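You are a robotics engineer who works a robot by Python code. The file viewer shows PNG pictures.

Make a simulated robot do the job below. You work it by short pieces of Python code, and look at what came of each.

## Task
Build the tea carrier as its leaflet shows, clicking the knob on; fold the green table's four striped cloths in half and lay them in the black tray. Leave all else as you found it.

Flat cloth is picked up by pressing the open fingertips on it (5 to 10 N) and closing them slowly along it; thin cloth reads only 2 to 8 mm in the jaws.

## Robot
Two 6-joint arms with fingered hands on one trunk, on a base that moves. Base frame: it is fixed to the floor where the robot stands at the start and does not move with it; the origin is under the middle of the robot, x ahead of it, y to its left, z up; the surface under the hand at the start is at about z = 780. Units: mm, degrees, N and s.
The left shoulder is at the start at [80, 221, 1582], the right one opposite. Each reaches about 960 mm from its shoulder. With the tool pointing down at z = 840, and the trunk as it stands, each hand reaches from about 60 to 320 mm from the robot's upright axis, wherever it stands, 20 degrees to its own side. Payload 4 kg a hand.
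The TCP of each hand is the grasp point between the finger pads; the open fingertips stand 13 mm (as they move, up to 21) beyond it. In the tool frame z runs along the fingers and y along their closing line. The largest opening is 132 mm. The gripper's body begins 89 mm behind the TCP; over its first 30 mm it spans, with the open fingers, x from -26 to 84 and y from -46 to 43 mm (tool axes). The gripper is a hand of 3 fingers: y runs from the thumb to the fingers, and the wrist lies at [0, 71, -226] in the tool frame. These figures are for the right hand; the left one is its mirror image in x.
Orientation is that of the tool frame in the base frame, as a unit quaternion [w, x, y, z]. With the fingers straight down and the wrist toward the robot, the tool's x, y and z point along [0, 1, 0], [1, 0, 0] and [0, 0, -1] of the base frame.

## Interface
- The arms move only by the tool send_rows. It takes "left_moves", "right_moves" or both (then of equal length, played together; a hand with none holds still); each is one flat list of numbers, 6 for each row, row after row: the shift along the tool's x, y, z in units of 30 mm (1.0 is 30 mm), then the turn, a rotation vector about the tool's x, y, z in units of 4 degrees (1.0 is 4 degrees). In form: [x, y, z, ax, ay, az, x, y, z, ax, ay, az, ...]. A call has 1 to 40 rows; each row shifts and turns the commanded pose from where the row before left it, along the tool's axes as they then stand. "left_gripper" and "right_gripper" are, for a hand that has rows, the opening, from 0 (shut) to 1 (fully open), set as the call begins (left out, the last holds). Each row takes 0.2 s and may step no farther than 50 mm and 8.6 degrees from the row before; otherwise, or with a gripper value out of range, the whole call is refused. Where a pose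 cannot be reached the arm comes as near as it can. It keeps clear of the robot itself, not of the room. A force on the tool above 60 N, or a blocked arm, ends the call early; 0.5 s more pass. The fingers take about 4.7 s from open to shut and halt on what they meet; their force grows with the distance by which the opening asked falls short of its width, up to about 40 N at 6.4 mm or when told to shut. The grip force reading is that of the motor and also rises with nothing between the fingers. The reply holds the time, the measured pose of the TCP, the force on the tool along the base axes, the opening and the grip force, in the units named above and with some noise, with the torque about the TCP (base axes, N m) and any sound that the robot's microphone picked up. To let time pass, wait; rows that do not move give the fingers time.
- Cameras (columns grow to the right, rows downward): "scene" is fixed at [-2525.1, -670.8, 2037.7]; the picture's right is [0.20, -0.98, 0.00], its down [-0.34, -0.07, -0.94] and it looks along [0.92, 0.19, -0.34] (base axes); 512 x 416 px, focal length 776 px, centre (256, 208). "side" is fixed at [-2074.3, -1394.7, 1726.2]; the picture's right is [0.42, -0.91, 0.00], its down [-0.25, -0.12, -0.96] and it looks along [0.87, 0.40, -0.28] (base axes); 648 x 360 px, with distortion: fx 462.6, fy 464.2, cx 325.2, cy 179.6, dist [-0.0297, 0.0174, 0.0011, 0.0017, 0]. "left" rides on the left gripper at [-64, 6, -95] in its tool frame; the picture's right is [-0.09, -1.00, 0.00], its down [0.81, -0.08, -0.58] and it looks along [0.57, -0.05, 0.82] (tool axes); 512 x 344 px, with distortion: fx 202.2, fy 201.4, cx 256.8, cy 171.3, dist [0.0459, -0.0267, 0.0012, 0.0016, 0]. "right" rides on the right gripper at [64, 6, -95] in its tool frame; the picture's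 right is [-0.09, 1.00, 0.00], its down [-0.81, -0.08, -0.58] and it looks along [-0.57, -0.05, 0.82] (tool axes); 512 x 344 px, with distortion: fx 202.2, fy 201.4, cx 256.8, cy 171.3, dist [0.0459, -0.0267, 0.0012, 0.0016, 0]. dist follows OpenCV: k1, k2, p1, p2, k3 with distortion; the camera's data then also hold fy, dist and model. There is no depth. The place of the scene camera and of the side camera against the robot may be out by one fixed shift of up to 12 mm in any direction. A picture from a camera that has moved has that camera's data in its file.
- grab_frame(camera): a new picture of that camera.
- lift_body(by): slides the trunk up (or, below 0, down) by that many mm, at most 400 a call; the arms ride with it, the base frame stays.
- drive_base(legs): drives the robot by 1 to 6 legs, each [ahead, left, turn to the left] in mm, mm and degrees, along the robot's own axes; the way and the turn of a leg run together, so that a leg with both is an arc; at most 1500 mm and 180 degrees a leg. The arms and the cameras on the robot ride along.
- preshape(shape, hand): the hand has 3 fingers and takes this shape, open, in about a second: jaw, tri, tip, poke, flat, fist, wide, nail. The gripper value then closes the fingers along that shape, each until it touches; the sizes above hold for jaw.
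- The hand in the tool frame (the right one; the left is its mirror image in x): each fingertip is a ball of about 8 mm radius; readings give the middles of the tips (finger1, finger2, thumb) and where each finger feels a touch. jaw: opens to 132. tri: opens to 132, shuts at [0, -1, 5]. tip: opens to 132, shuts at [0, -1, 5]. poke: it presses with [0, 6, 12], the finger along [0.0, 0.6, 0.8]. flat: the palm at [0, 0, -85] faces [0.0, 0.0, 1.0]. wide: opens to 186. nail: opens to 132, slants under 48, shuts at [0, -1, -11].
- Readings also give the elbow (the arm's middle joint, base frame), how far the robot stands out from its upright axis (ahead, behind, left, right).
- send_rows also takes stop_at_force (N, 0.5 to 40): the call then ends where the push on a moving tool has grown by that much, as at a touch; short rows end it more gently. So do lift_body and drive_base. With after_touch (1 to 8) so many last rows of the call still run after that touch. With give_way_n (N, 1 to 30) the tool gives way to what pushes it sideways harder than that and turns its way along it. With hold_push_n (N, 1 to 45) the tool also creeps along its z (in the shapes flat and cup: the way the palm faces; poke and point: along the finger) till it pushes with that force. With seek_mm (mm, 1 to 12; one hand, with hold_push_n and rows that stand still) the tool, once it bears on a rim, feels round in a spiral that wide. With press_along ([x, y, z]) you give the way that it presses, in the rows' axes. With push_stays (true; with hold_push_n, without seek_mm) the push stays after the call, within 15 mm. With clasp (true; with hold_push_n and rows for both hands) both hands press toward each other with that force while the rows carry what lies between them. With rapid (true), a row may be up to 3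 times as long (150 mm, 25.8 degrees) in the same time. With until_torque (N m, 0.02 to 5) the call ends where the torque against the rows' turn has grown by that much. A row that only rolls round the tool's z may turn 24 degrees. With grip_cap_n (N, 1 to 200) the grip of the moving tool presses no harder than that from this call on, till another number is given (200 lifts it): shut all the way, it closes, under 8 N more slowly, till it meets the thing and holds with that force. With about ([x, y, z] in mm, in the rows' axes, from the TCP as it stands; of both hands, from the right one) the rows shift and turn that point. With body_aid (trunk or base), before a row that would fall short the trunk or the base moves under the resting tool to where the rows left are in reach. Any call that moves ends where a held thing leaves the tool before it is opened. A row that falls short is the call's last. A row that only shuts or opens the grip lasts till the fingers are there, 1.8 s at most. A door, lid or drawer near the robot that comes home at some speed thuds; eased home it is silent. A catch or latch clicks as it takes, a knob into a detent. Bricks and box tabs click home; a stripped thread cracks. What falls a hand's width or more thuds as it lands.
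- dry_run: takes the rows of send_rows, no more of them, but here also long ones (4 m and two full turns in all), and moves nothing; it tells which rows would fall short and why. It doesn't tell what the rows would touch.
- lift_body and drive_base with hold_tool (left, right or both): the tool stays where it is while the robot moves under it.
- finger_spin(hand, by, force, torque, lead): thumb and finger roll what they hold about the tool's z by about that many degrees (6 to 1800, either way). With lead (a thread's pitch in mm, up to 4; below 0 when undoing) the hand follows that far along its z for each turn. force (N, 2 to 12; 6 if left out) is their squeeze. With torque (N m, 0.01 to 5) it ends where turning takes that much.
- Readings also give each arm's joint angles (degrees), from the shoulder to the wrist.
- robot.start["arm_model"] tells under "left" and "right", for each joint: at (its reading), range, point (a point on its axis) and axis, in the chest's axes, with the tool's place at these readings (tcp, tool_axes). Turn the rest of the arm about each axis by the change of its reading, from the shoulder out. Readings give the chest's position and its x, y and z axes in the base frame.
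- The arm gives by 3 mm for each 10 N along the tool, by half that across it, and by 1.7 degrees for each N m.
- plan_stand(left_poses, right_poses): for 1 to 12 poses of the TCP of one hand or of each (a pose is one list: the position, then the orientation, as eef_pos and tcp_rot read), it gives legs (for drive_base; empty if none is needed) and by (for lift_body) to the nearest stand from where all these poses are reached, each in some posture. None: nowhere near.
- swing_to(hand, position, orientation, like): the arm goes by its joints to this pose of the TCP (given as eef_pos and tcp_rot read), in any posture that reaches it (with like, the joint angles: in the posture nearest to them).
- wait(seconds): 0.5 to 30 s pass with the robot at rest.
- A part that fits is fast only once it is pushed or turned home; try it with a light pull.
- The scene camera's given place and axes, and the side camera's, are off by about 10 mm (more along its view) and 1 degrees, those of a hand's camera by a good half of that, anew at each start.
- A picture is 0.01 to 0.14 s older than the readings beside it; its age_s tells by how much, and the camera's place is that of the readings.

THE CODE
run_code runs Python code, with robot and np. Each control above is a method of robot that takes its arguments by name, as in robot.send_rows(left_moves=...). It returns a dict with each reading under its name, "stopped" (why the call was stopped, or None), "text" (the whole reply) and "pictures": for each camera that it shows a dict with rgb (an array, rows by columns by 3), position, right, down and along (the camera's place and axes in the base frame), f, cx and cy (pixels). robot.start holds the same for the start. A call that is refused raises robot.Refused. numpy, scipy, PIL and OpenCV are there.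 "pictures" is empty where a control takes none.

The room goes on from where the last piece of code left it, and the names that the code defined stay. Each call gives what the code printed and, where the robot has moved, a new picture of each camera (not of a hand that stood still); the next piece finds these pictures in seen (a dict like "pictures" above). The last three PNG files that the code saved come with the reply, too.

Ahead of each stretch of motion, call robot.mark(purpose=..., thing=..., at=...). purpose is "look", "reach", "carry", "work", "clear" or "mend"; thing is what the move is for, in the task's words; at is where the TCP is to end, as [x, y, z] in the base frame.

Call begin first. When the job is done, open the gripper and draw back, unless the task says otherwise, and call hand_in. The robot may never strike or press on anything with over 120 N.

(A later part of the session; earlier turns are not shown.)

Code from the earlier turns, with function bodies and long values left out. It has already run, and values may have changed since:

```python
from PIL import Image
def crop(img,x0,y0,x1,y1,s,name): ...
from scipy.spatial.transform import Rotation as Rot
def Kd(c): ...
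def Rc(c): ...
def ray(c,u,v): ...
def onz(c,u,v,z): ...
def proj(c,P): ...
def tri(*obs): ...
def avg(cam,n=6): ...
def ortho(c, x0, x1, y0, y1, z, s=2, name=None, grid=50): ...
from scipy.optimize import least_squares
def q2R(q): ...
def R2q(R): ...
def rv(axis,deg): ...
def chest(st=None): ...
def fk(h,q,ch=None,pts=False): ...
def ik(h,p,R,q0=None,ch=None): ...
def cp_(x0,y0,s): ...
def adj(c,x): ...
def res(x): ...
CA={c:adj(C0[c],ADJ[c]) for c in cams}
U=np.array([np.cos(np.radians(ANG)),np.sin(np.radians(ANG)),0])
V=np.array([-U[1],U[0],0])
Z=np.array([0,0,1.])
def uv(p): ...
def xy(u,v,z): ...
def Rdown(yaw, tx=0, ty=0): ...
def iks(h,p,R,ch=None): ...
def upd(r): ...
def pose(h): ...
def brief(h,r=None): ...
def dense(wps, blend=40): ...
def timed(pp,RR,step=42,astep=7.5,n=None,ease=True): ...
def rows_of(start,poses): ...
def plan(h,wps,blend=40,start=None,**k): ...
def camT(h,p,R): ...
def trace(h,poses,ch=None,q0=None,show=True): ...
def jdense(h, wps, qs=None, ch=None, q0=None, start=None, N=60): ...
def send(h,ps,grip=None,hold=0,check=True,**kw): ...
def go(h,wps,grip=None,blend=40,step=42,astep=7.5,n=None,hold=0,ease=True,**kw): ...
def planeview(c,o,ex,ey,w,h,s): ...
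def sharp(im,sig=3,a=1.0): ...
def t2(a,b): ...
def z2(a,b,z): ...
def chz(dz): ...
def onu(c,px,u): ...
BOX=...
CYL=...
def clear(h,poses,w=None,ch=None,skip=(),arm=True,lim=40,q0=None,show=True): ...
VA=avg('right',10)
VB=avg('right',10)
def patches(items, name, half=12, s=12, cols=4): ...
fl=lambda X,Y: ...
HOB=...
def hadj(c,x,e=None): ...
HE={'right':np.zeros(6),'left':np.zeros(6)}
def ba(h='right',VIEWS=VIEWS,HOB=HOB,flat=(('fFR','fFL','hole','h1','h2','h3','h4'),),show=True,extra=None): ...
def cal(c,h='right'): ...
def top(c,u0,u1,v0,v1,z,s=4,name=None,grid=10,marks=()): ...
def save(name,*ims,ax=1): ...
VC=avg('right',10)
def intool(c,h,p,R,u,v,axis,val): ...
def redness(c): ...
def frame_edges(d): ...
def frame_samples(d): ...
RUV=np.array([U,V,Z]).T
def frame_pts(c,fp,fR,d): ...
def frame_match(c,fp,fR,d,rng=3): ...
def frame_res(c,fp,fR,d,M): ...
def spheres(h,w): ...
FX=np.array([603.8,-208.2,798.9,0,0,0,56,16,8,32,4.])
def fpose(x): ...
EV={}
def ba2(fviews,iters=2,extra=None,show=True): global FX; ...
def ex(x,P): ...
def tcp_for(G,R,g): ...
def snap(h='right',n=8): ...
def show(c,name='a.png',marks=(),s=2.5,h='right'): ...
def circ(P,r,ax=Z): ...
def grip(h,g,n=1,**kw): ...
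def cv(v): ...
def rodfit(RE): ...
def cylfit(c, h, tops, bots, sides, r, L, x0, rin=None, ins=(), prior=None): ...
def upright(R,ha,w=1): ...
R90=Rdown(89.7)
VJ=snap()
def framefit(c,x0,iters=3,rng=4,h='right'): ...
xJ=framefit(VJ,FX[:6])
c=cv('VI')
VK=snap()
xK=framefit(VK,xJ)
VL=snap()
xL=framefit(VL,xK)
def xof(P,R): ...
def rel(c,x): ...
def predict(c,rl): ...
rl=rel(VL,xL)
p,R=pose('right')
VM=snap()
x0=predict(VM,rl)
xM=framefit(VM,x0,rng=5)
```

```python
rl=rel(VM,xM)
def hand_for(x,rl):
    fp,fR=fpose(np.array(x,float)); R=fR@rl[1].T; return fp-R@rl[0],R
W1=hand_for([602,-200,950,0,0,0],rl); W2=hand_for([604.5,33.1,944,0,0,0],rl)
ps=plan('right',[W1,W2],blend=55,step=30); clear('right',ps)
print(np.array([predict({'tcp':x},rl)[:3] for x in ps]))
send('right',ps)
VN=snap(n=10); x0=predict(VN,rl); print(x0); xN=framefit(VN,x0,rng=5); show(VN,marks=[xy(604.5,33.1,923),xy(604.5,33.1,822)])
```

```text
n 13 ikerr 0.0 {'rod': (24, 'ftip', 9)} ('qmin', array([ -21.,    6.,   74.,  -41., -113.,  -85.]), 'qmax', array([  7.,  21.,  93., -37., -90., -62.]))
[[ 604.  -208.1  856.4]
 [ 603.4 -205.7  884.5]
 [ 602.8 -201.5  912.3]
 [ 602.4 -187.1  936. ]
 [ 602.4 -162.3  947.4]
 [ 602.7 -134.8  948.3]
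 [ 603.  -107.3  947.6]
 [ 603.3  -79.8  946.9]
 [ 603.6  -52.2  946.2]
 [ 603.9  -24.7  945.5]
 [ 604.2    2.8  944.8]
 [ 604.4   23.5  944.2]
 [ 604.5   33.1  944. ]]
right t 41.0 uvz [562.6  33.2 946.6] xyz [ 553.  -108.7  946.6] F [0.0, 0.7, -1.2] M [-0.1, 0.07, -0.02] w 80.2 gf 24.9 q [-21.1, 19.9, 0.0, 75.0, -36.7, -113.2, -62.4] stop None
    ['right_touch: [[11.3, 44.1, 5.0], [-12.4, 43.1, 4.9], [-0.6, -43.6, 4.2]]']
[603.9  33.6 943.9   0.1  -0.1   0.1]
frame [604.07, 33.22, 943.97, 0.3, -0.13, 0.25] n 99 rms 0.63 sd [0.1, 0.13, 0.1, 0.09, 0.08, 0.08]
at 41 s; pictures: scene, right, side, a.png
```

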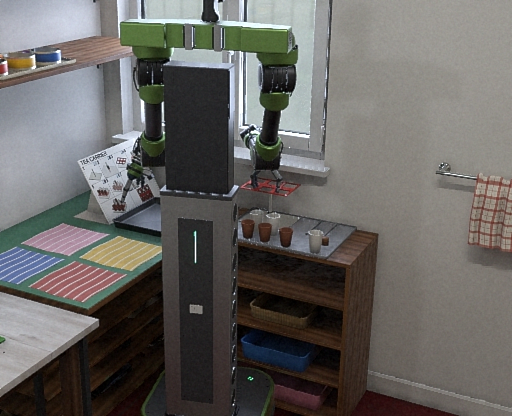

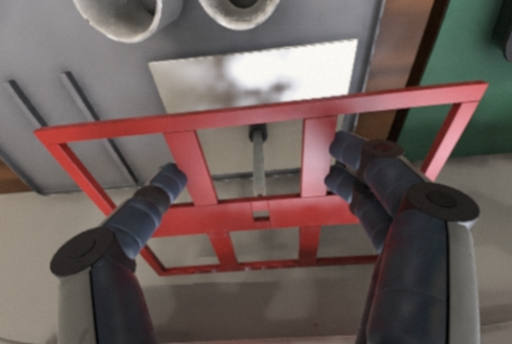

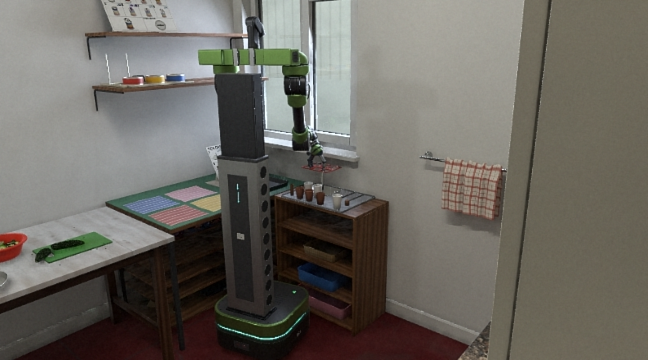

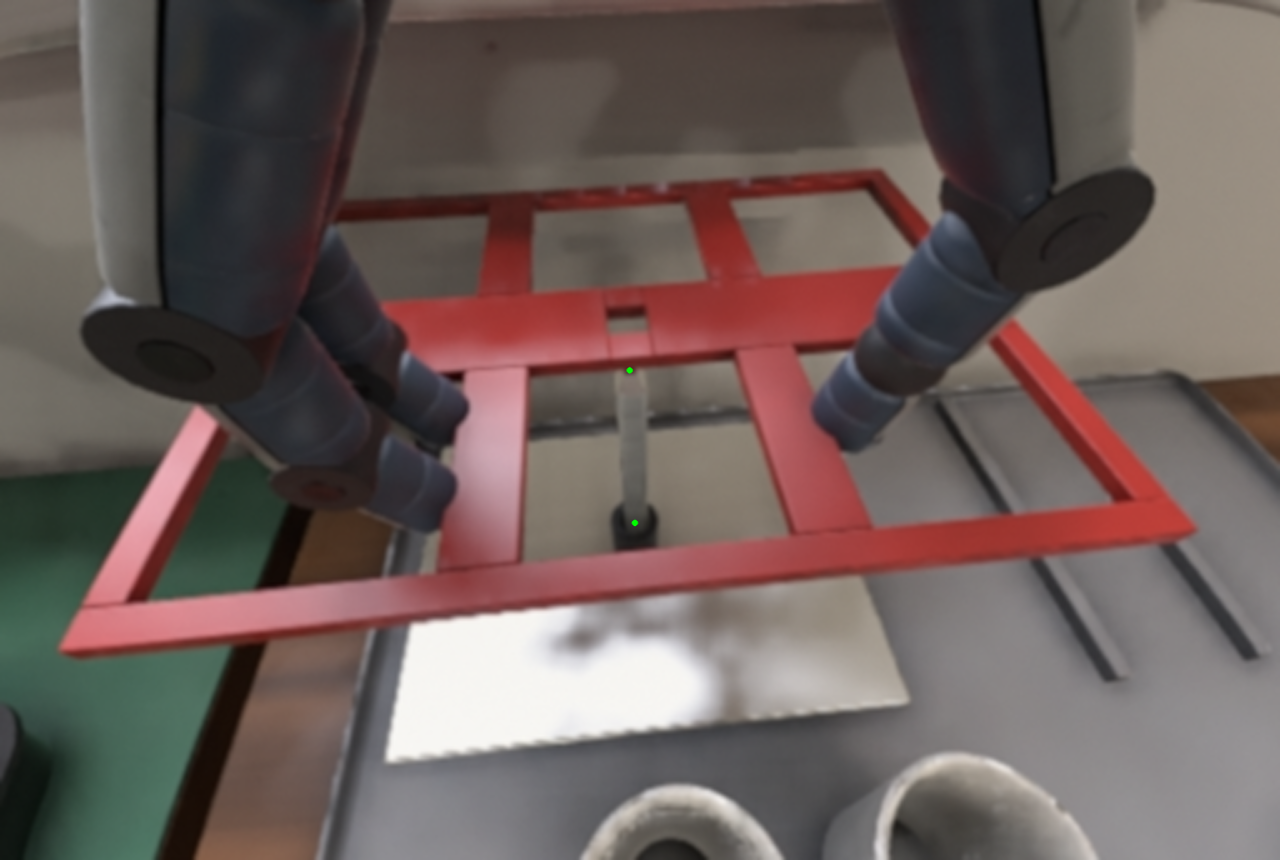

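```python
rl=rel(VN,xN)
robot.mark(purpose='work',thing='the red frame, slid down the rod',at=hand_for([604.5,33.1,826,0,0,0],rl)[0].tolist())
go('right',[hand_for([604.6,33.1,933,0,0,0],rl),hand_for([604.6,33.1,903,0,0,0],rl)],blend=4,step=5,ease=False,stop_at_force=3.5)
VO=snap(); x0=predict(VO,rl); print(x0); xO=framefit(VO,x0,rng=5); show(VO)
```

```text
right t 43.3 uvz [563.4  33.6 905.8] xyz [ 553.9 -108.5  905.8] F [0.7, 0.9, -0.6] M [-0.12, 0.18, -0.01] w 80.2 gf 24.6 q [-21.0, 20.9, 0.0, 66.6, -35.0, -107.7, -57.6] stop None
    ['right_touch: [[11.5, 43.9, 4.2], [-11.6, 43.9, 4.7], [0.5, -43.5, 4.3]]']
[604.9  33.2 903.    0.2   0.1  -0.3]
frame [604.79, 33.2, 902.86, 0.23, 0.08, -0.24] n 100 rms 0.64 sd [0.09, 0.13, 0.09, 0.08, 0.08, 0.08]
at 43 s; pictures: scene, right, side, a.png
```

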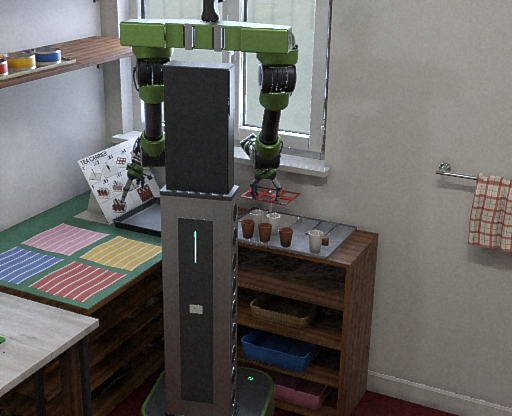

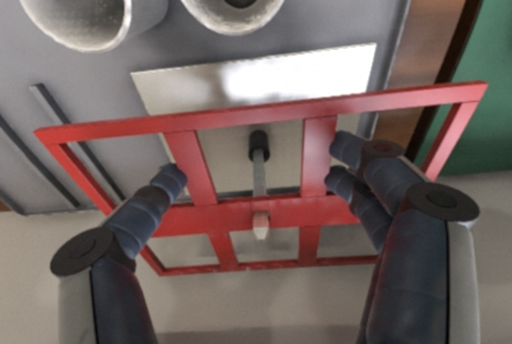

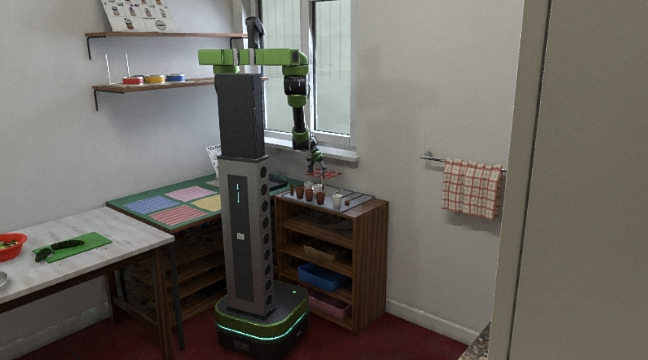

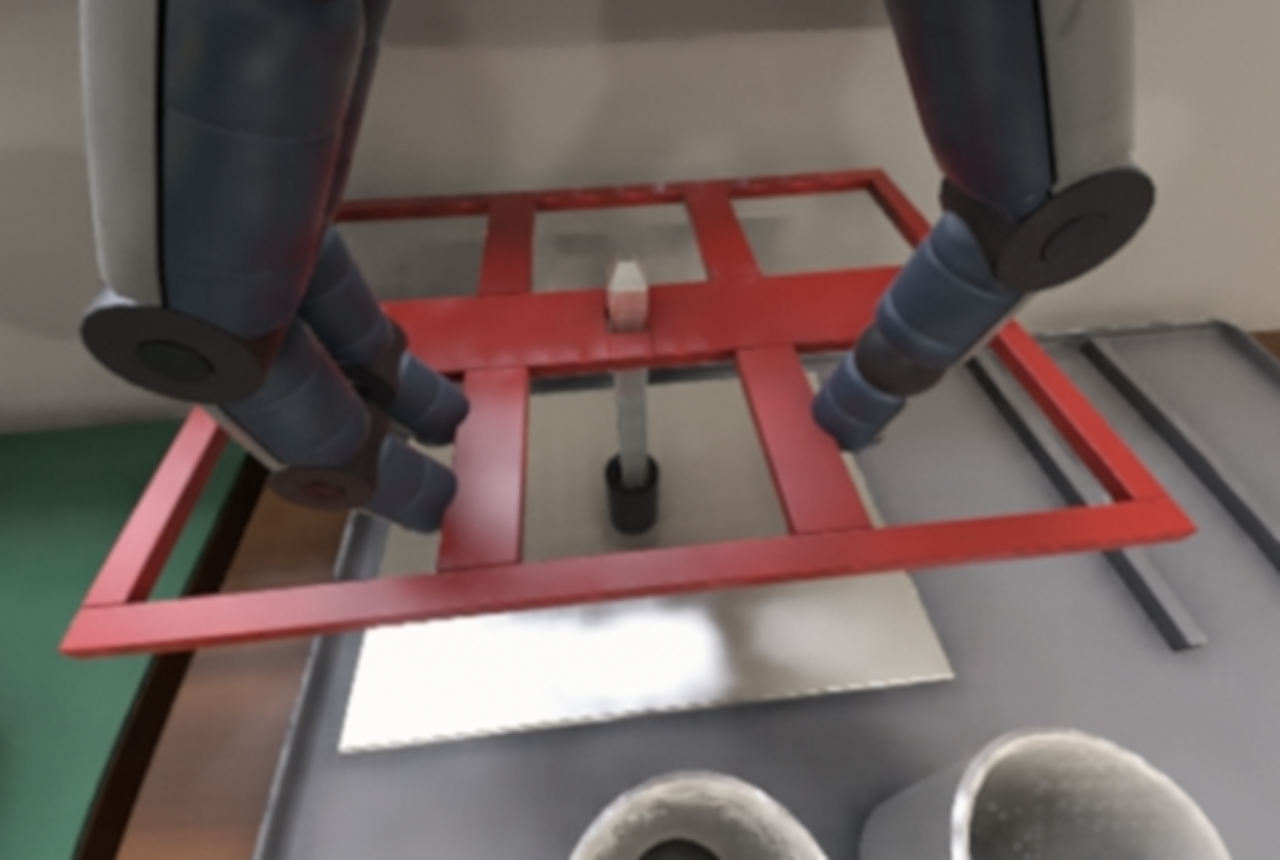

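```python
ps=plan('right',[hand_for([604.6,33.1,824.5,0,0,0],rl)],step=6,ease=False); clear('right',ps)
send('right',ps,stop_at_force=3.5)
VP=snap(); x0=predict(VP,rl); print(x0); xP=framefit(VP,x0,rng=5); show(VP)
```

```text
n 14 ikerr 0.0 {'rod': (0, 'tab', 13), 'shelf': (33, 'ftip', 13)} ('qmin', array([ -21.,   22.,   43.,  -35., -106.,  -57.]), 'qmax', array([-21.,  27.,  64., -33., -93., -48.]))
right t 46.8 uvz [562.7  32.7 828.9] xyz [ 553.  -109.2  828.9] F [0.7, 0.6, 2.2] M [-0.08, -0.02, -0.01] w 80.2 gf 25.8 q [-21.2, 25.7, 0.0, 45.6, -33.8, -94.3, -48.4] stop None
    ['right_touch: [[11.1, 44.5, 5.2], [-12.0, 44.7, 4.9], [-0.4, -43.2, 4.2]]']
[604.2  32.7 826.3  -0.4  -0.2   0.2]
frame [604.16, 32.96, 829.62, -0.53, -4.87, 0.18] n 106 rms 0.66 sd [0.12, 0.15, 0.1, 0.1, 0.08, 0.09]
at 47 s; pictures: scene, right, side, a.png
```

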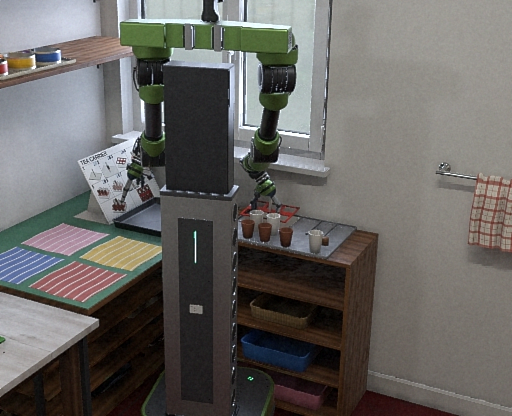

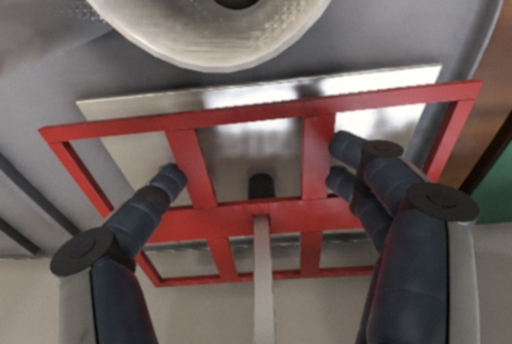

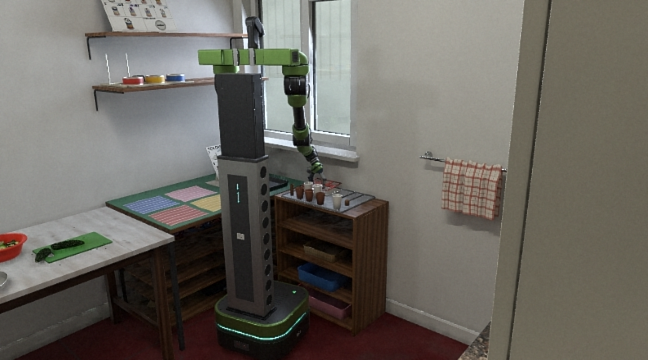

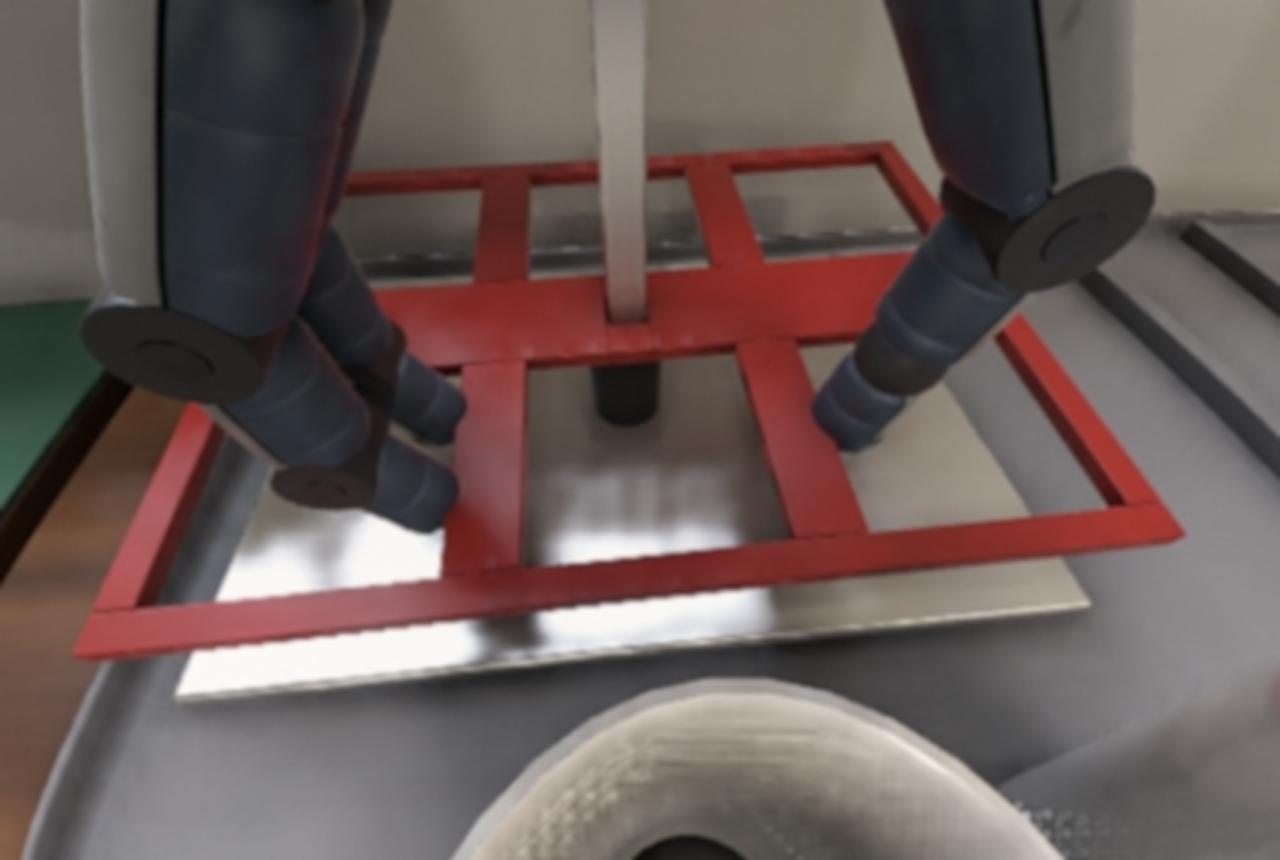

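```python
print(HE)
ims=[top(cal(c),340,520,-90,80,865,3.4,grid=10) for c in (VA,VB,VO)]+[top(CA['left'],340,520,-90,80,865,3.4,grid=10)]
Image.fromarray(np.vstack([np.hstack(ims[:2]),np.hstack(ims[2:])])).save('a.png')
ims=[top(cal(c),340,440,-185,80,853,4,grid=10) for c in (VA,VC)]+[top(CA['left'],340,440,-185,80,853,4,grid=10)]
Image.fromarray(np.vstack(ims)).save('b.png')
```

```text
{'right': array([-0.3, -0.1,  0.6,  1.7, -3.7, -3.3]), 'left': array([0., 0., 0., 0., 0., 0.])}
at 47 s; pictures: a.png, b.png
```

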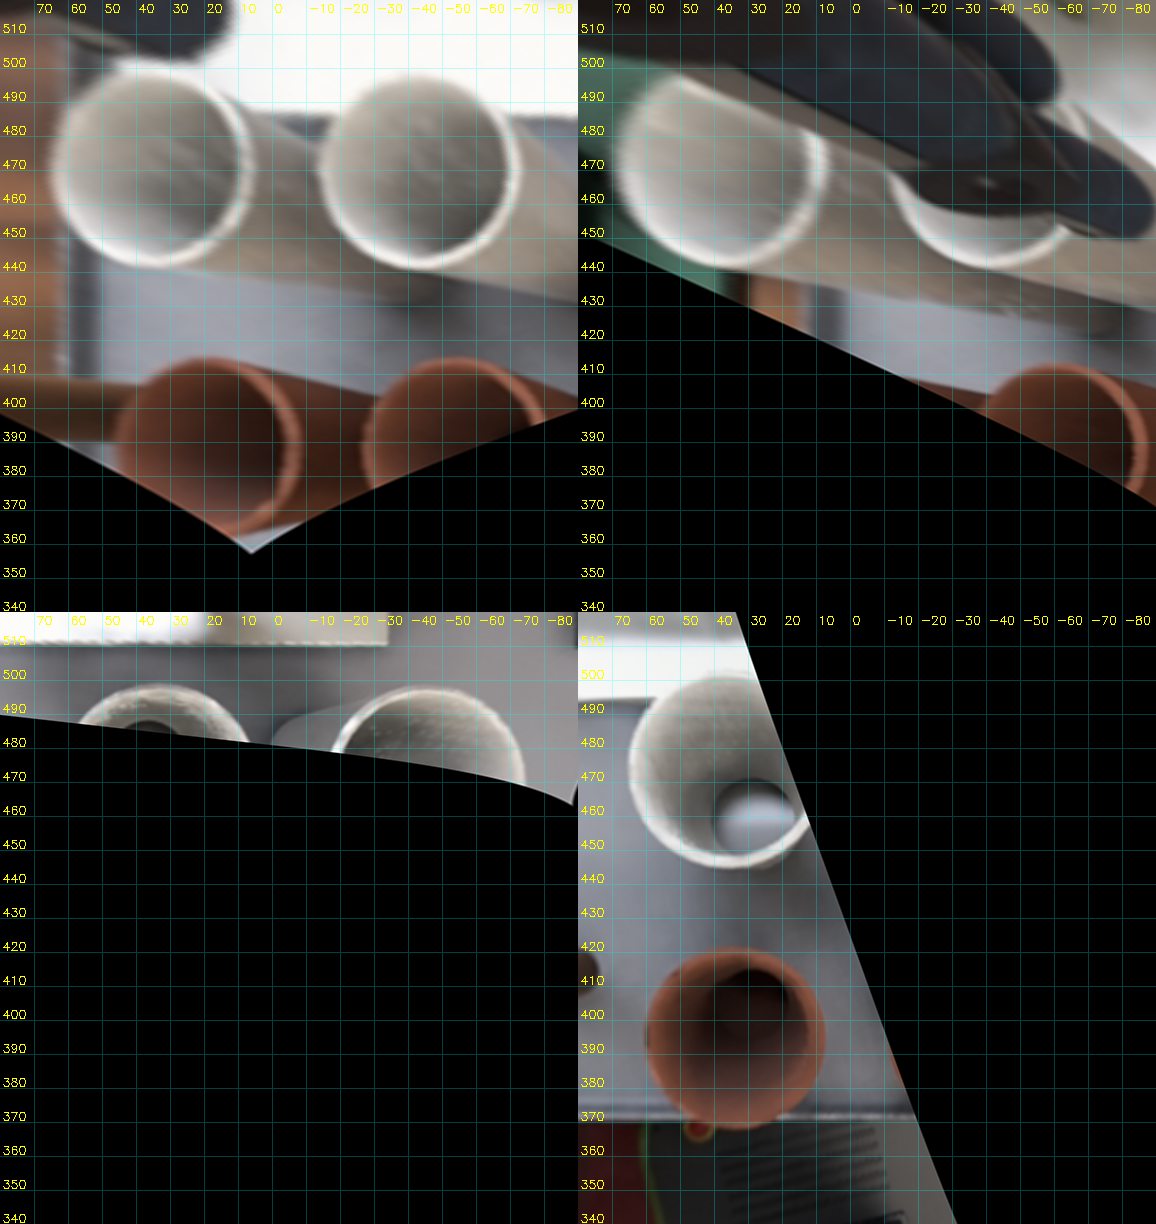

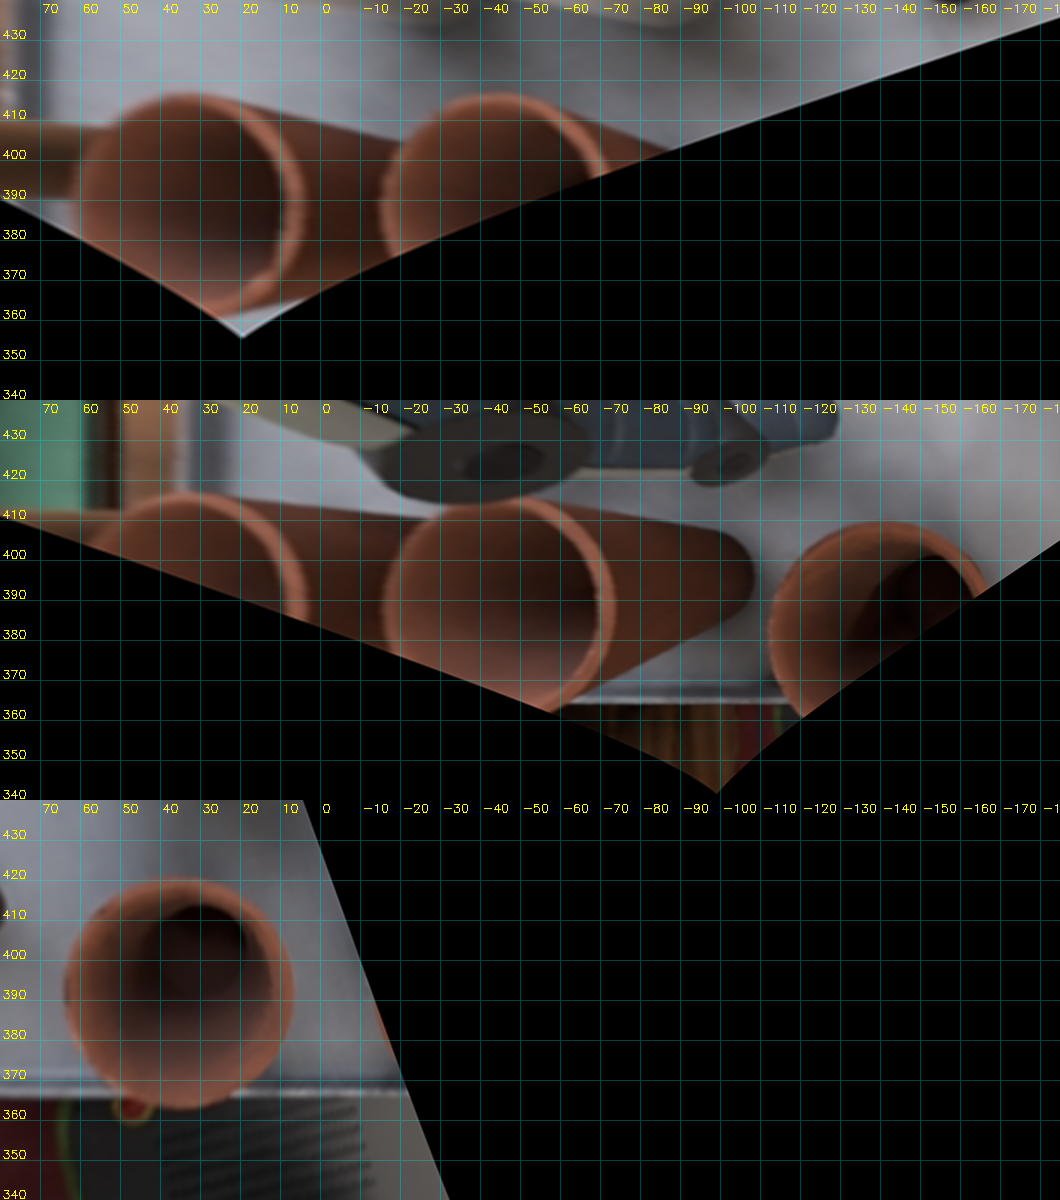

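```python
BOX['sill']=([657,-195,1000],[720,1000,1032])
BOX['frame']=([524,-76,789],[685,142,829])
CYL.update({'w1':(470.3,34,29,866),'w2':(469,-44,29,866),'w3':(385,-268,29,866),'c1':(388.5,33,29,853),'c2':(388,-44.5,29,853),'c3':(381.5,-140.5,29,853),'tube':(400,120,11,858)})
gC=np.array([0,1.0,4.4])
def Rz(deg): return rv(Z,deg)
for th in (105,120,135):
  for ta in (30,36,42,48):
    R=Rdown(th,0,-ta); out=[]
    for v in (105,33,-39):
        W=[(tcp_for(xy(u,v,z),R,gC),R) for u,z in [(630,908),(642,905),(644,895),(648.5,880),(648.5,858)]]
        b,e=clear('right',W,w=56,show=False,lim=30,skip=('w1','w2','shelf','frame')); out.append((v,round(e),{k:b[k][:2] for k in b}))
    print(th,ta,out)
    for n in ('w2','w1','w3'):
        W=[(tcp_for(xy(*CYL[n][:2],z),R,gC),R) for z in (890,853)]
        b,e=clear('right',W,w=76,show=False,lim=20,skip=(n,)); print('      pick',n,round(e),{k:b[k][:2] for k in b})
```

```text
105 30 [(105, 0, {'rod': (10, 't'), 'sill': (19, 'tab')}), (33, 0, {'rod': (7, 'f'), 'sill': (19, 'tab')}), (-39, 0, {'rod': (10, 'fPIP'), 'sill': (19, 'tab')})]
      pick w2 0 {'w1': (-6, 'ftip')}
      pick w1 0 {'w2': (-6, 't')}
      pick w3 0 {}
105 36 [(105, 0, {'rod': (4, 't')}), (33, 0, {'rod': (7, 'body')}), (-39, 0, {'rod': (10, 'fPIP')})]
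      pick w2 0 {'w1': (-5, 'ftip'), 'c1': (19, 'f')}
      pick w1 0 {'w2': (-7, 't')}
      pick w3 0 {}
105 42 [(105, 0, {'rod': (0, 't')}), (33, 0, {'rod': (7, 'f')}), (-39, 0, {'rod': (10, 'fPIP')})]
      pick w2 0 {'w1': (-5, 'ftip'), 'c1': (18, 'f')}
      pick w1 0 {'w2': (-7, 't')}
      pick w3 0 {}
105 48 [(105, 0, {'rod': (-2, 't')}), (33, 0, {'rod': (8, 'f')}), (-39, 0, {'rod': (11, 'fPIP')})]
      pick w2 0 {'w1': (-5, 'ftip'), 'c1': (15, 'f'), 'c2': (18, 'fPIP')}
      pick w1 0 {'w2': (-8, 't'), 'c1': (18, 'fPIP')}
      pick w3 0 {}
120 30 [(105, 0, {'rod': (13, 'body'), 'sill': (16, 'tab')}), (33, 0, {'rod': (1, 'f'), 'sill': (16, 'tab')}), (-39, 0, {'rod': (16, 'fPIP'), 'sill': (16, 'tab')})]
      pick w2 0 {'w1': (-1, 'ftip'), 'c2': (15, 'f')}
      pick w1 0 {'w2': (1, 't'), 'c1': (16, 'f')}
      pick w3 0 {}
120 36 [(105, 0, {'rod': (5, 'body'), 'sill': (27, 'tab')}), (33, 0, {'rod': (-1, 'f'), 'sill': (27, 'tab')}), (-39, 0, {'rod': (18, 'f'), 'sill': (27, 'tab')})]
      pick w2 0 {'w1': (0, 'ftip'), 'c1': (19, 'f'), 'c2': (13, 'f')}
      pick w1 0 {'w2': (-1, 't'), 'c1': (14, 'f')}
      pick w3 0 {}
120 42 [(105, 0, {'rod': (-4, 't')}), (33, 0, {'rod': (-2, 'f')}), (-39, 0, {'rod': (19, 'f')})]
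      pick w2 0 {'w1': (0, 'ftip'), 'c1': (18, 'f'), 'c2': (11, 'f')}
      pick w1 0 {'w2': (-3, 't'), 'c1': (12, 'f')}
      pick w3 15 {}
120 48 [(105, 0, {'rod': (-10, 't')}), (33, 0, {'rod': (0, 'f')}), (-39, 0, {'rod': (20, 'f')})]
      pick w2 0 {'w1': (1, 'ftip'), 'c1': (17, 'f'), 'c2': (8, 'f'), 'c3': (14, 'cam')}
      pick w1 0 {'w2': (-5, 't'), 'c1': (8, 'f'), 'c2': (11, 'cam')}
      pick w3 30 {}
135 30 [(105, 0, {'sill': (12, 'tab'), 'wall': (26, 'ttip'), 'rod': (12, 'body')}), (33, 0, {'sill': (12, 'tab'), 'rod': (-6, 'f'), 'wall': (26, 'ttip')}), (-39, 0, {'sill': (12, 'tab'), 'rod': (23, 'f'), 'wall': (26, 'ttip')})]
      pick w2 0 {'w1': (9, 'ftip'), 'c2': (5, 'f')}
      pick w1 0 {'w2': (7, 't'), 'c1': (5, 'f')}
      pick w3 16 {}
135 36 [(105, 0, {'sill': (21, 'body'), 'wall': (26, 'ttip'), 'rod': (2, 'body')}), (33, 0, {'rod': (-9, 'f'), 'sill': (21, 'body'), 'wall': (26, 'ttip')}), (-39, 0, {'rod': (24, 'f'), 'sill': (21, 'body'), 'wall': (26, 'ttip')})]
      pick w2 0 {'w1': (9, 'ftip'), 'c2': (2, 'f')}
      pick w1 0 {'w2': (5, 't'), 'c1': (3, 'f')}
      pick w3 31 {}
135 42 [(105, 0, {'rod': (-6, 'body'), 'sill': (29, 'body'), 'wall': (26, 'ttip')}), (33, 0, {'rod': (-6, 'f'), 'sill': (29, 'body'), 'wall': (26, 'ttip')}), (-39, 0, {'rod': (26, 'ftip'), 'sill': (29, 'body'), 'wall': (26, 'ttip')})]
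      pick w2 0 {'w1': (10, 'ftip'), 'c2': (0, 'f')}
      pick w1 0 {'w2': (2, 't'), 'c1': (0, 'f')}
      pick w3 46 {}
135 48 [(105, 0, {'rod': (-15, 'body'), 'wall': (26, 'ttip')}), (33, 0, {'rod': (-1, 'f'), 'wall': (26, 'ttip')}), (-39, 0, {'rod': (26, 'ftip'), 'wall': (26, 'ttip')})]
      pick w2 0 {'w1': (11, 'ftip'), 'c2': (-3, 'f'), 'c3': (9, 'cam')}
      pick w1 0 {'w2': (-1, 't'), 'c1': (-2, 'f'), 'c2': (9, 'cam')}
      pick w3 61 {}
at 47 s; pictures: none, as the robot has not moved
```

```python
p,R=pose('right')
robot.mark(purpose='clear',thing='the red frame',at=(p+30*Z).tolist())
grip('right',98/132,1)
Rw=Rdown(135,0,-30)
Pw=tcp_for(xy(469,-44,892),Rw,gC)
ps=plan('right',[(p+50*Z-6*U,R),(tcp_for(xy(510,-10,905),Rdown(115,0,-18),gC),Rdown(115,0,-18)),(Pw,Rw)],blend=30,step=30)
clear('right',ps,w=98,skip=('frame',))
robot.mark(purpose='reach',thing='the first white cup',at=tcp_for(xy(469,-44,853),Rw,gC).tolist())
send('right',ps[:2]); send('right',ps[2:],grip=74/132) if False else None
```

```text
right t 48.0 uvz [562.9  33.  827. ] xyz [ 553.2 -109.   827. ] F [-0.3, 0.6, 0.9] M [-0.07, -0.03, 0.02] w 95.9 gf 0.0 q [-21.3, 26.0, 0.0, 44.7, -33.8, -93.9, -48.2] stop None
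   tips [[11.9, 56.7, 5.2], [-12.4, 57.4, 4.7], [0.1, -58.9, 4.2]]
n 10 ikerr 0.0 {'rod': (14, 'tab', 0), 'w1': (20, 'ftip', 7), 'w2': (26, 'ftip', 9), 'c1': (34, 'ftip', 9), 'c2': (29, 'ftip', 9)} ('qmin', array([ -23.,  -21.,   49.,  -42., -102.,  -79.]), 'qmax', array([-15.,  25., 106., -34., -53., -50.]))
right t 49.2 uvz [556.3  31.3 870.2] xyz [ 546.4 -109.   870.2] F [0.8, 0.7, 0.0] M [-0.12, 0.15, -0.05] w 95.9 gf 0.2 q [-21.6, 20.5, 0.0, 61.2, -34.9, -102.3, -54.2] stop None
at 49 s; pictures: scene, right, side
```

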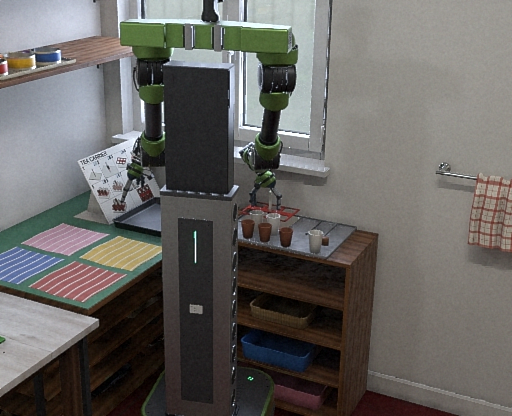

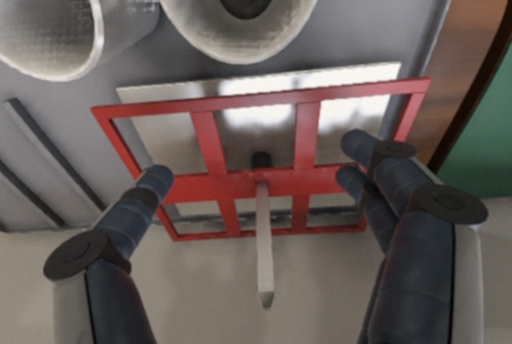

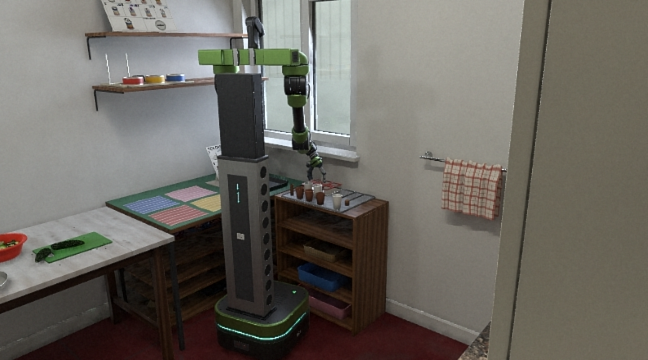

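```python
VQ=snap(); xQ=framefit(VQ,[604.5,33,829,0,0,0],rng=5)
ps=plan('right',[(tcp_for(xy(515,-5,903),Rdown(112,0,-17),gC),Rdown(112,0,-17)),(Pw,Rw)],blend=40,step=30)
clear('right',ps,w=90,skip=('frame',))
send('right',ps,grip=74/132)
VR=snap()
show(VR,marks=[circ(xy(*CYL[n][:2],CYL[n][3]),28.7) for n in ('w2','w1','c2')])
```

```text
frame [604.58, 32.71, 828.67, -0.05, 0.18, -0.46] n 101 rms 0.5 sd [0.14, 0.13, 0.16, 0.12, 0.11, 0.09]
n 9 ikerr 0.0 {'w1': (16, 'ftip', 2), 'w2': (22, 'ftip', 8), 'c1': (36, 'ftip', 8), 'c2': (29, 'ftip', 8)} ('qmin', array([ -23.,  -21.,   66.,  -43., -101.,  -79.]), 'qmax', array([-15.,  17., 106., -36., -53., -57.]))
right t 51.6 uvz [468.2 -46.8 896.5] xyz [ 441.6 -162.5  896.5] F [2.0, 1.2, -0.1] M [-0.12, 0.32, -0.03] w 73.4 gf 0.0 q [-14.9, -21.6, 0.0, 106.7, -39.9, -53.1, -79.3] stop None
at 52 s; pictures: scene, right, side, a.png
```

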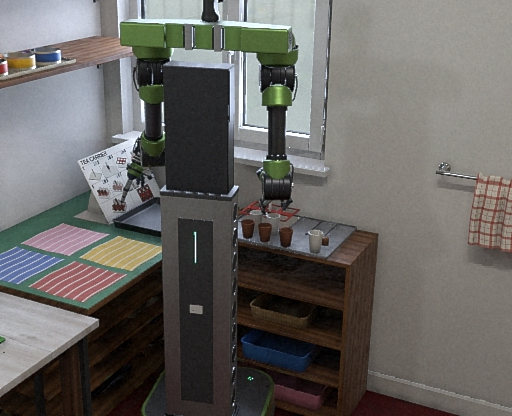

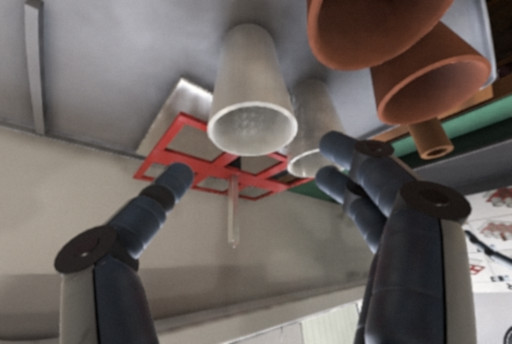

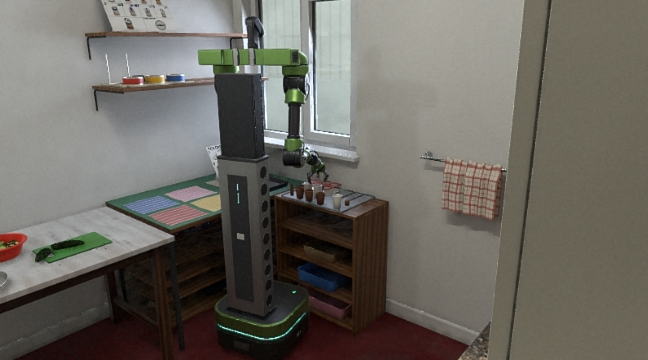

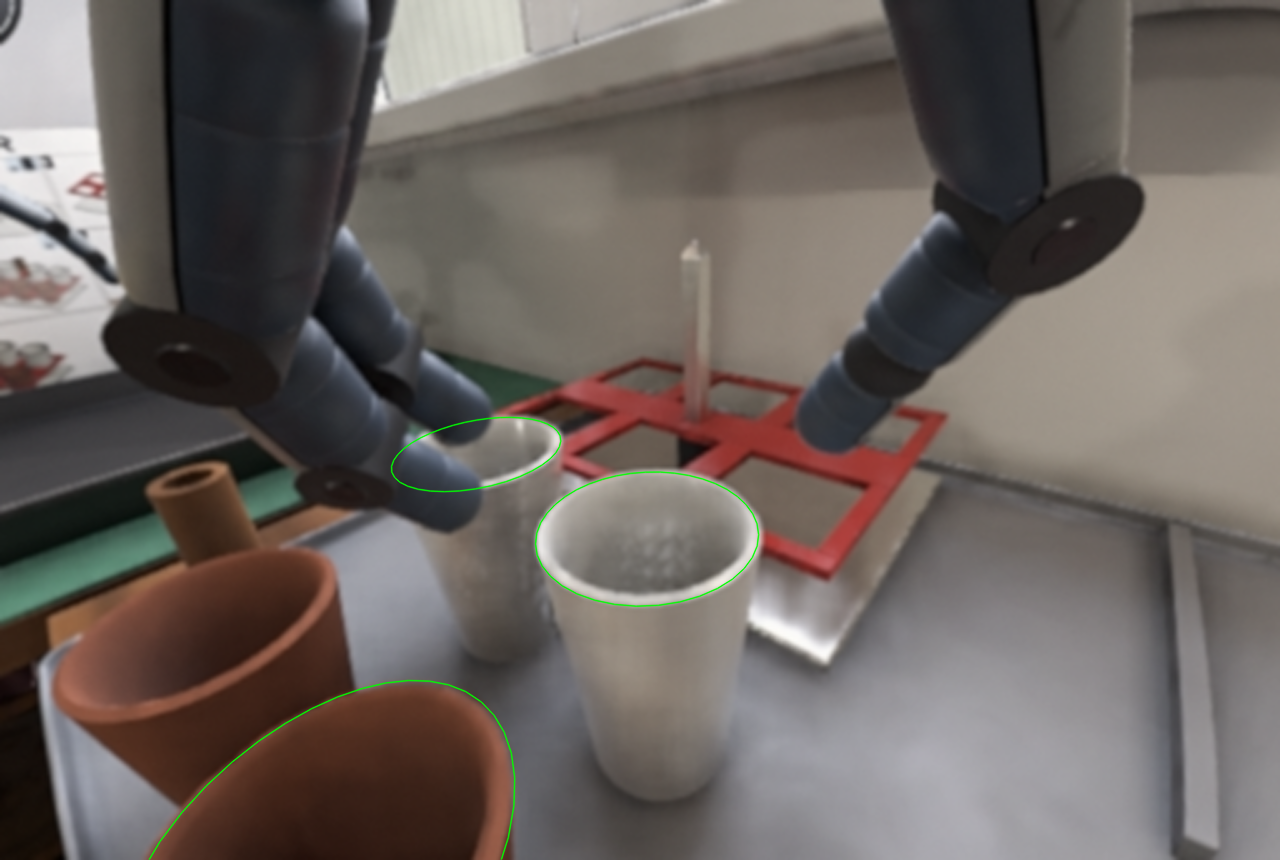

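```python
ps=plan('right',[(tcp_for(xy(469,-44,854),Rw,gC),Rw)],step=16); clear('right',ps,skip=('w2',))
send('right',ps)
c1_=snap(n=4)
grip('right',0,2,grip_cap_n=10)
VS=snap()
mk=[circ(xy(469,-44,866),28.7),circ(xy(469,-44,784),19)]
show(c1_,'b.png',marks=mk,s=1.5); show(VS,marks=mk)
```

```text
n 3 ikerr 0.0 {'w1': (9, 'ftip', 1), 'c1': (27, 'f', 2), 'c2': (6, 'f', 2), 'frame': (26, 'ttip', 2)} ('qmin', array([-15., -21.,  99., -43., -51., -78.]), 'qmax', array([-15., -20., 103., -41., -49., -74.]))
right t 52.8 uvz [467.9 -46.6 857.4] xyz [ 441.3 -162.3  857.4] F [0.9, 0.3, 0.2] M [-0.02, 0.18, 0.03] w 73.4 gf 0.1 q [-15.2, -20.1, 0.0, 99.0, -43.6, -49.0, -73.2] stop None
right t 54.7 uvz [467.9 -46.7 857.1] xyz [ 441.3 -162.4  857.1] F [1.0, 0.3, 0.1] M [-0.02, 0.18, 0.03] w 49.0 gf 9.9 q [-15.2, -20.1, 0.0, 98.9, -43.6, -49.0, -73.2] stop None
    ['right_touch: [[9.0, 25.3, 5.5], [-9.4, 27.9, 4.0], [-0.5, -25.9, 2.9]]']
   tips [[11.6, 32.4, 4.5], [-11.9, 33.2, 5.3], [0.4, -33.1, 3.6]]
at 55 s; pictures: scene, right, side, b.png, a.png
```

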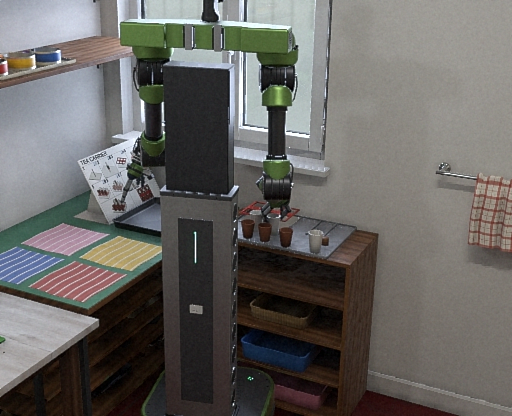

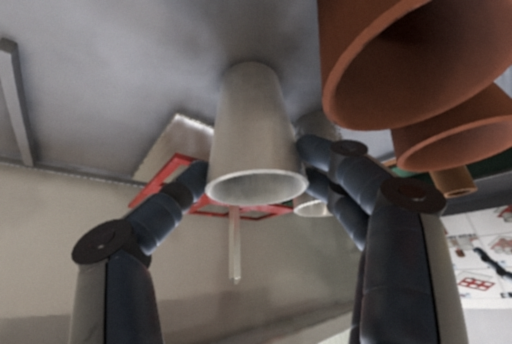

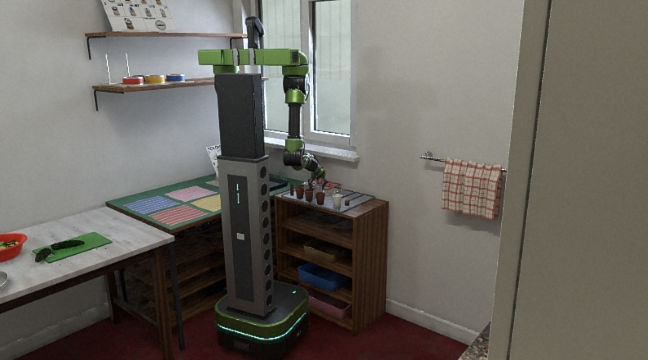

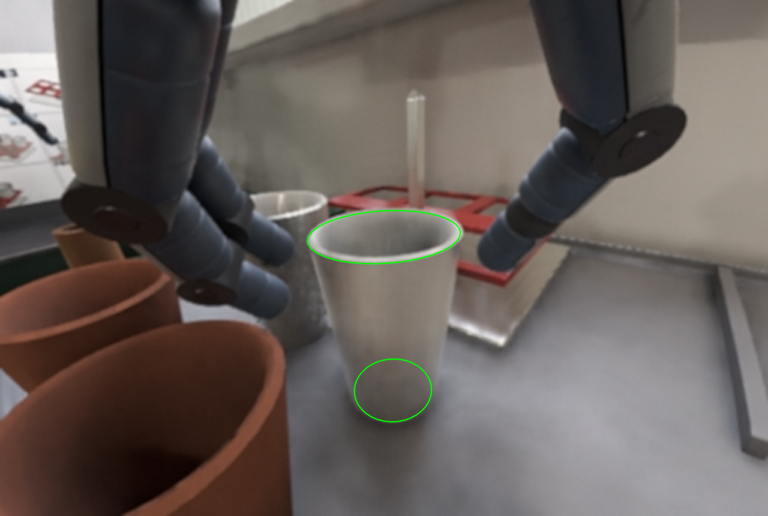

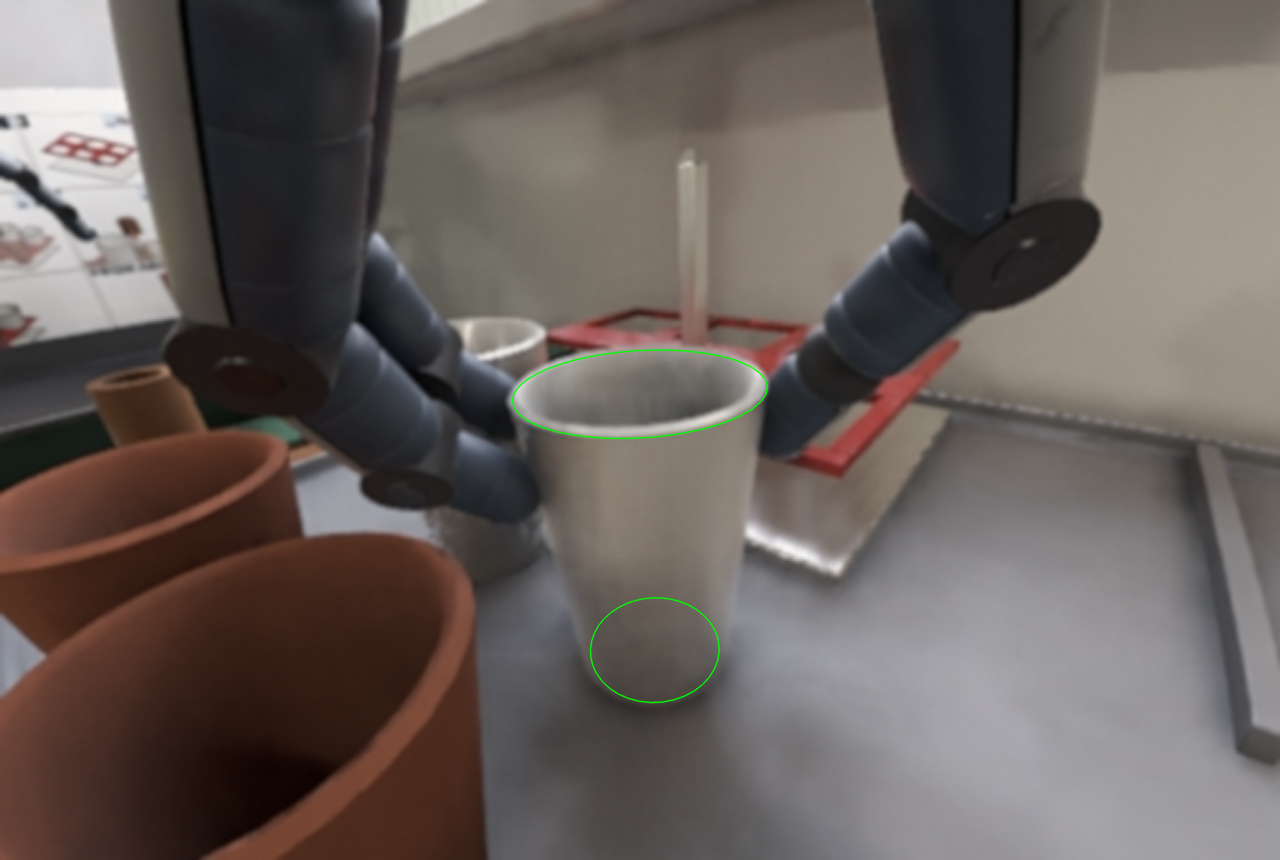

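```python
HELD={'right':None,'left':None}
_sph=spheres
def spheres(h,w):
    P,r,n=_sph(h,w)
    if HELD[h] is not None: P=np.r_[P,HELD[h]]; r=np.r_[r,np.zeros(len(HELD[h]))]; n=n+['held']*len(HELD[h])
    return P,r,n
def hold_cyl(h,Cb,H,rb,rt):
    p,R=pose(h); pts=np.concatenate([circ(Cb+Z*H*t,rb+(rt-rb)*t)[::2] for t in np.linspace(0,1,6)])
    HELD[h]=(pts-p)@R; return R.T@(Cb-p),R.copy()
del CYL['w2']
cb,Rp=hold_cyl('right',xy(469,-44,784),82,19.5,28.7)
def cup_at(u,v,zb_,yaw_rel,lean=0):
    R=rv(V,-lean)@Rz(yaw_rel)@Rp; return tcp_for(xy(u,v,zb_),R,cb),R
def fine(h,W,blend): 
    pp,RR=dense([pose(h)]+W,blend); return list(zip(pp[::3],RR[::3]))
for yr in (-40,-45,-50):
  for zc in (838,843):
    W=[cup_at(472,-44,zc+5,0),cup_at(560,-45,zc,yr*.7),cup_at(645,-25,zc,yr,3),cup_at(649,33,zc-2,yr,3)]
    print(yr,zc,clear('right',fine('right',W,[25,30,25]),arm=False,show=False,lim=25)[0])
    W=[cup_at(649,33,z,yr,l) for z,l in [(836,3),(825,2),(810,0),(789,0)]]
    print('    ',clear('right',W,w=62,show=False,lim=25,skip=('frame','shelf')))
```

```text
-40 838 {'shelf': (4, 'held', 0), 'w1': (14, 'ftip', 2), 'c2': (6, 'f', 0), 'frame': (6, 'held', 76), 'rod': (-7, 'f', 67)}
     ({'rod': (5, 'held', 0), 'sill': (20, 'tab', 2)}, 1.0522105547255467e-12)
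-40 843 {'shelf': (4, 'held', 0), 'w1': (14, 'ftip', 2), 'c2': (6, 'f', 0), 'frame': (11, 'held', 77), 'rod': (-7, 'f', 68)}
     ({'rod': (5, 'held', 0), 'sill': (20, 'tab', 2)}, 1.0522105547255467e-12)
-45 838 {'shelf': (4, 'held', 0), 'w1': (14, 'ftip', 2), 'c2': (6, 'f', 0), 'frame': (6, 'held', 80), 'rod': (-5, 'f', 70)}
     ({'rod': (6, 'held', 0), 'sill': (21, 'tab', 2)}, 2.3225395332567016e-12)
-45 843 {'shelf': (4, 'held', 0), 'w1': (14, 'ftip', 2), 'c2': (6, 'f', 0), 'frame': (11, 'held', 81), 'rod': (-5, 'f', 71)}
     ({'rod': (6, 'held', 0), 'sill': (21, 'tab', 2)}, 2.3225395332567016e-12)
-50 838 {'shelf': (4, 'held', 0), 'w1': (14, 'ftip', 2), 'c2': (6, 'f', 0), 'frame': (6, 'held', 87), 'rod': (-3, 'f', 73)}
     ({'rod': (5, 'held', 0), 'sill': (21, 'tab', 2)}, 1.0967769445194793e-11)
-50 843 {'shelf': (4, 'held', 0), 'w1': (14, 'ftip', 2), 'c2': (6, 'f', 0), 'frame': (11, 'held', 88), 'rod': (-3, 'f', 74)}
     ({'rod': (5, 'held', 0), 'sill': (21, 'tab', 2)}, 1.0967769445194793e-11)
at 55 s; pictures: none, as the robot has not moved
```

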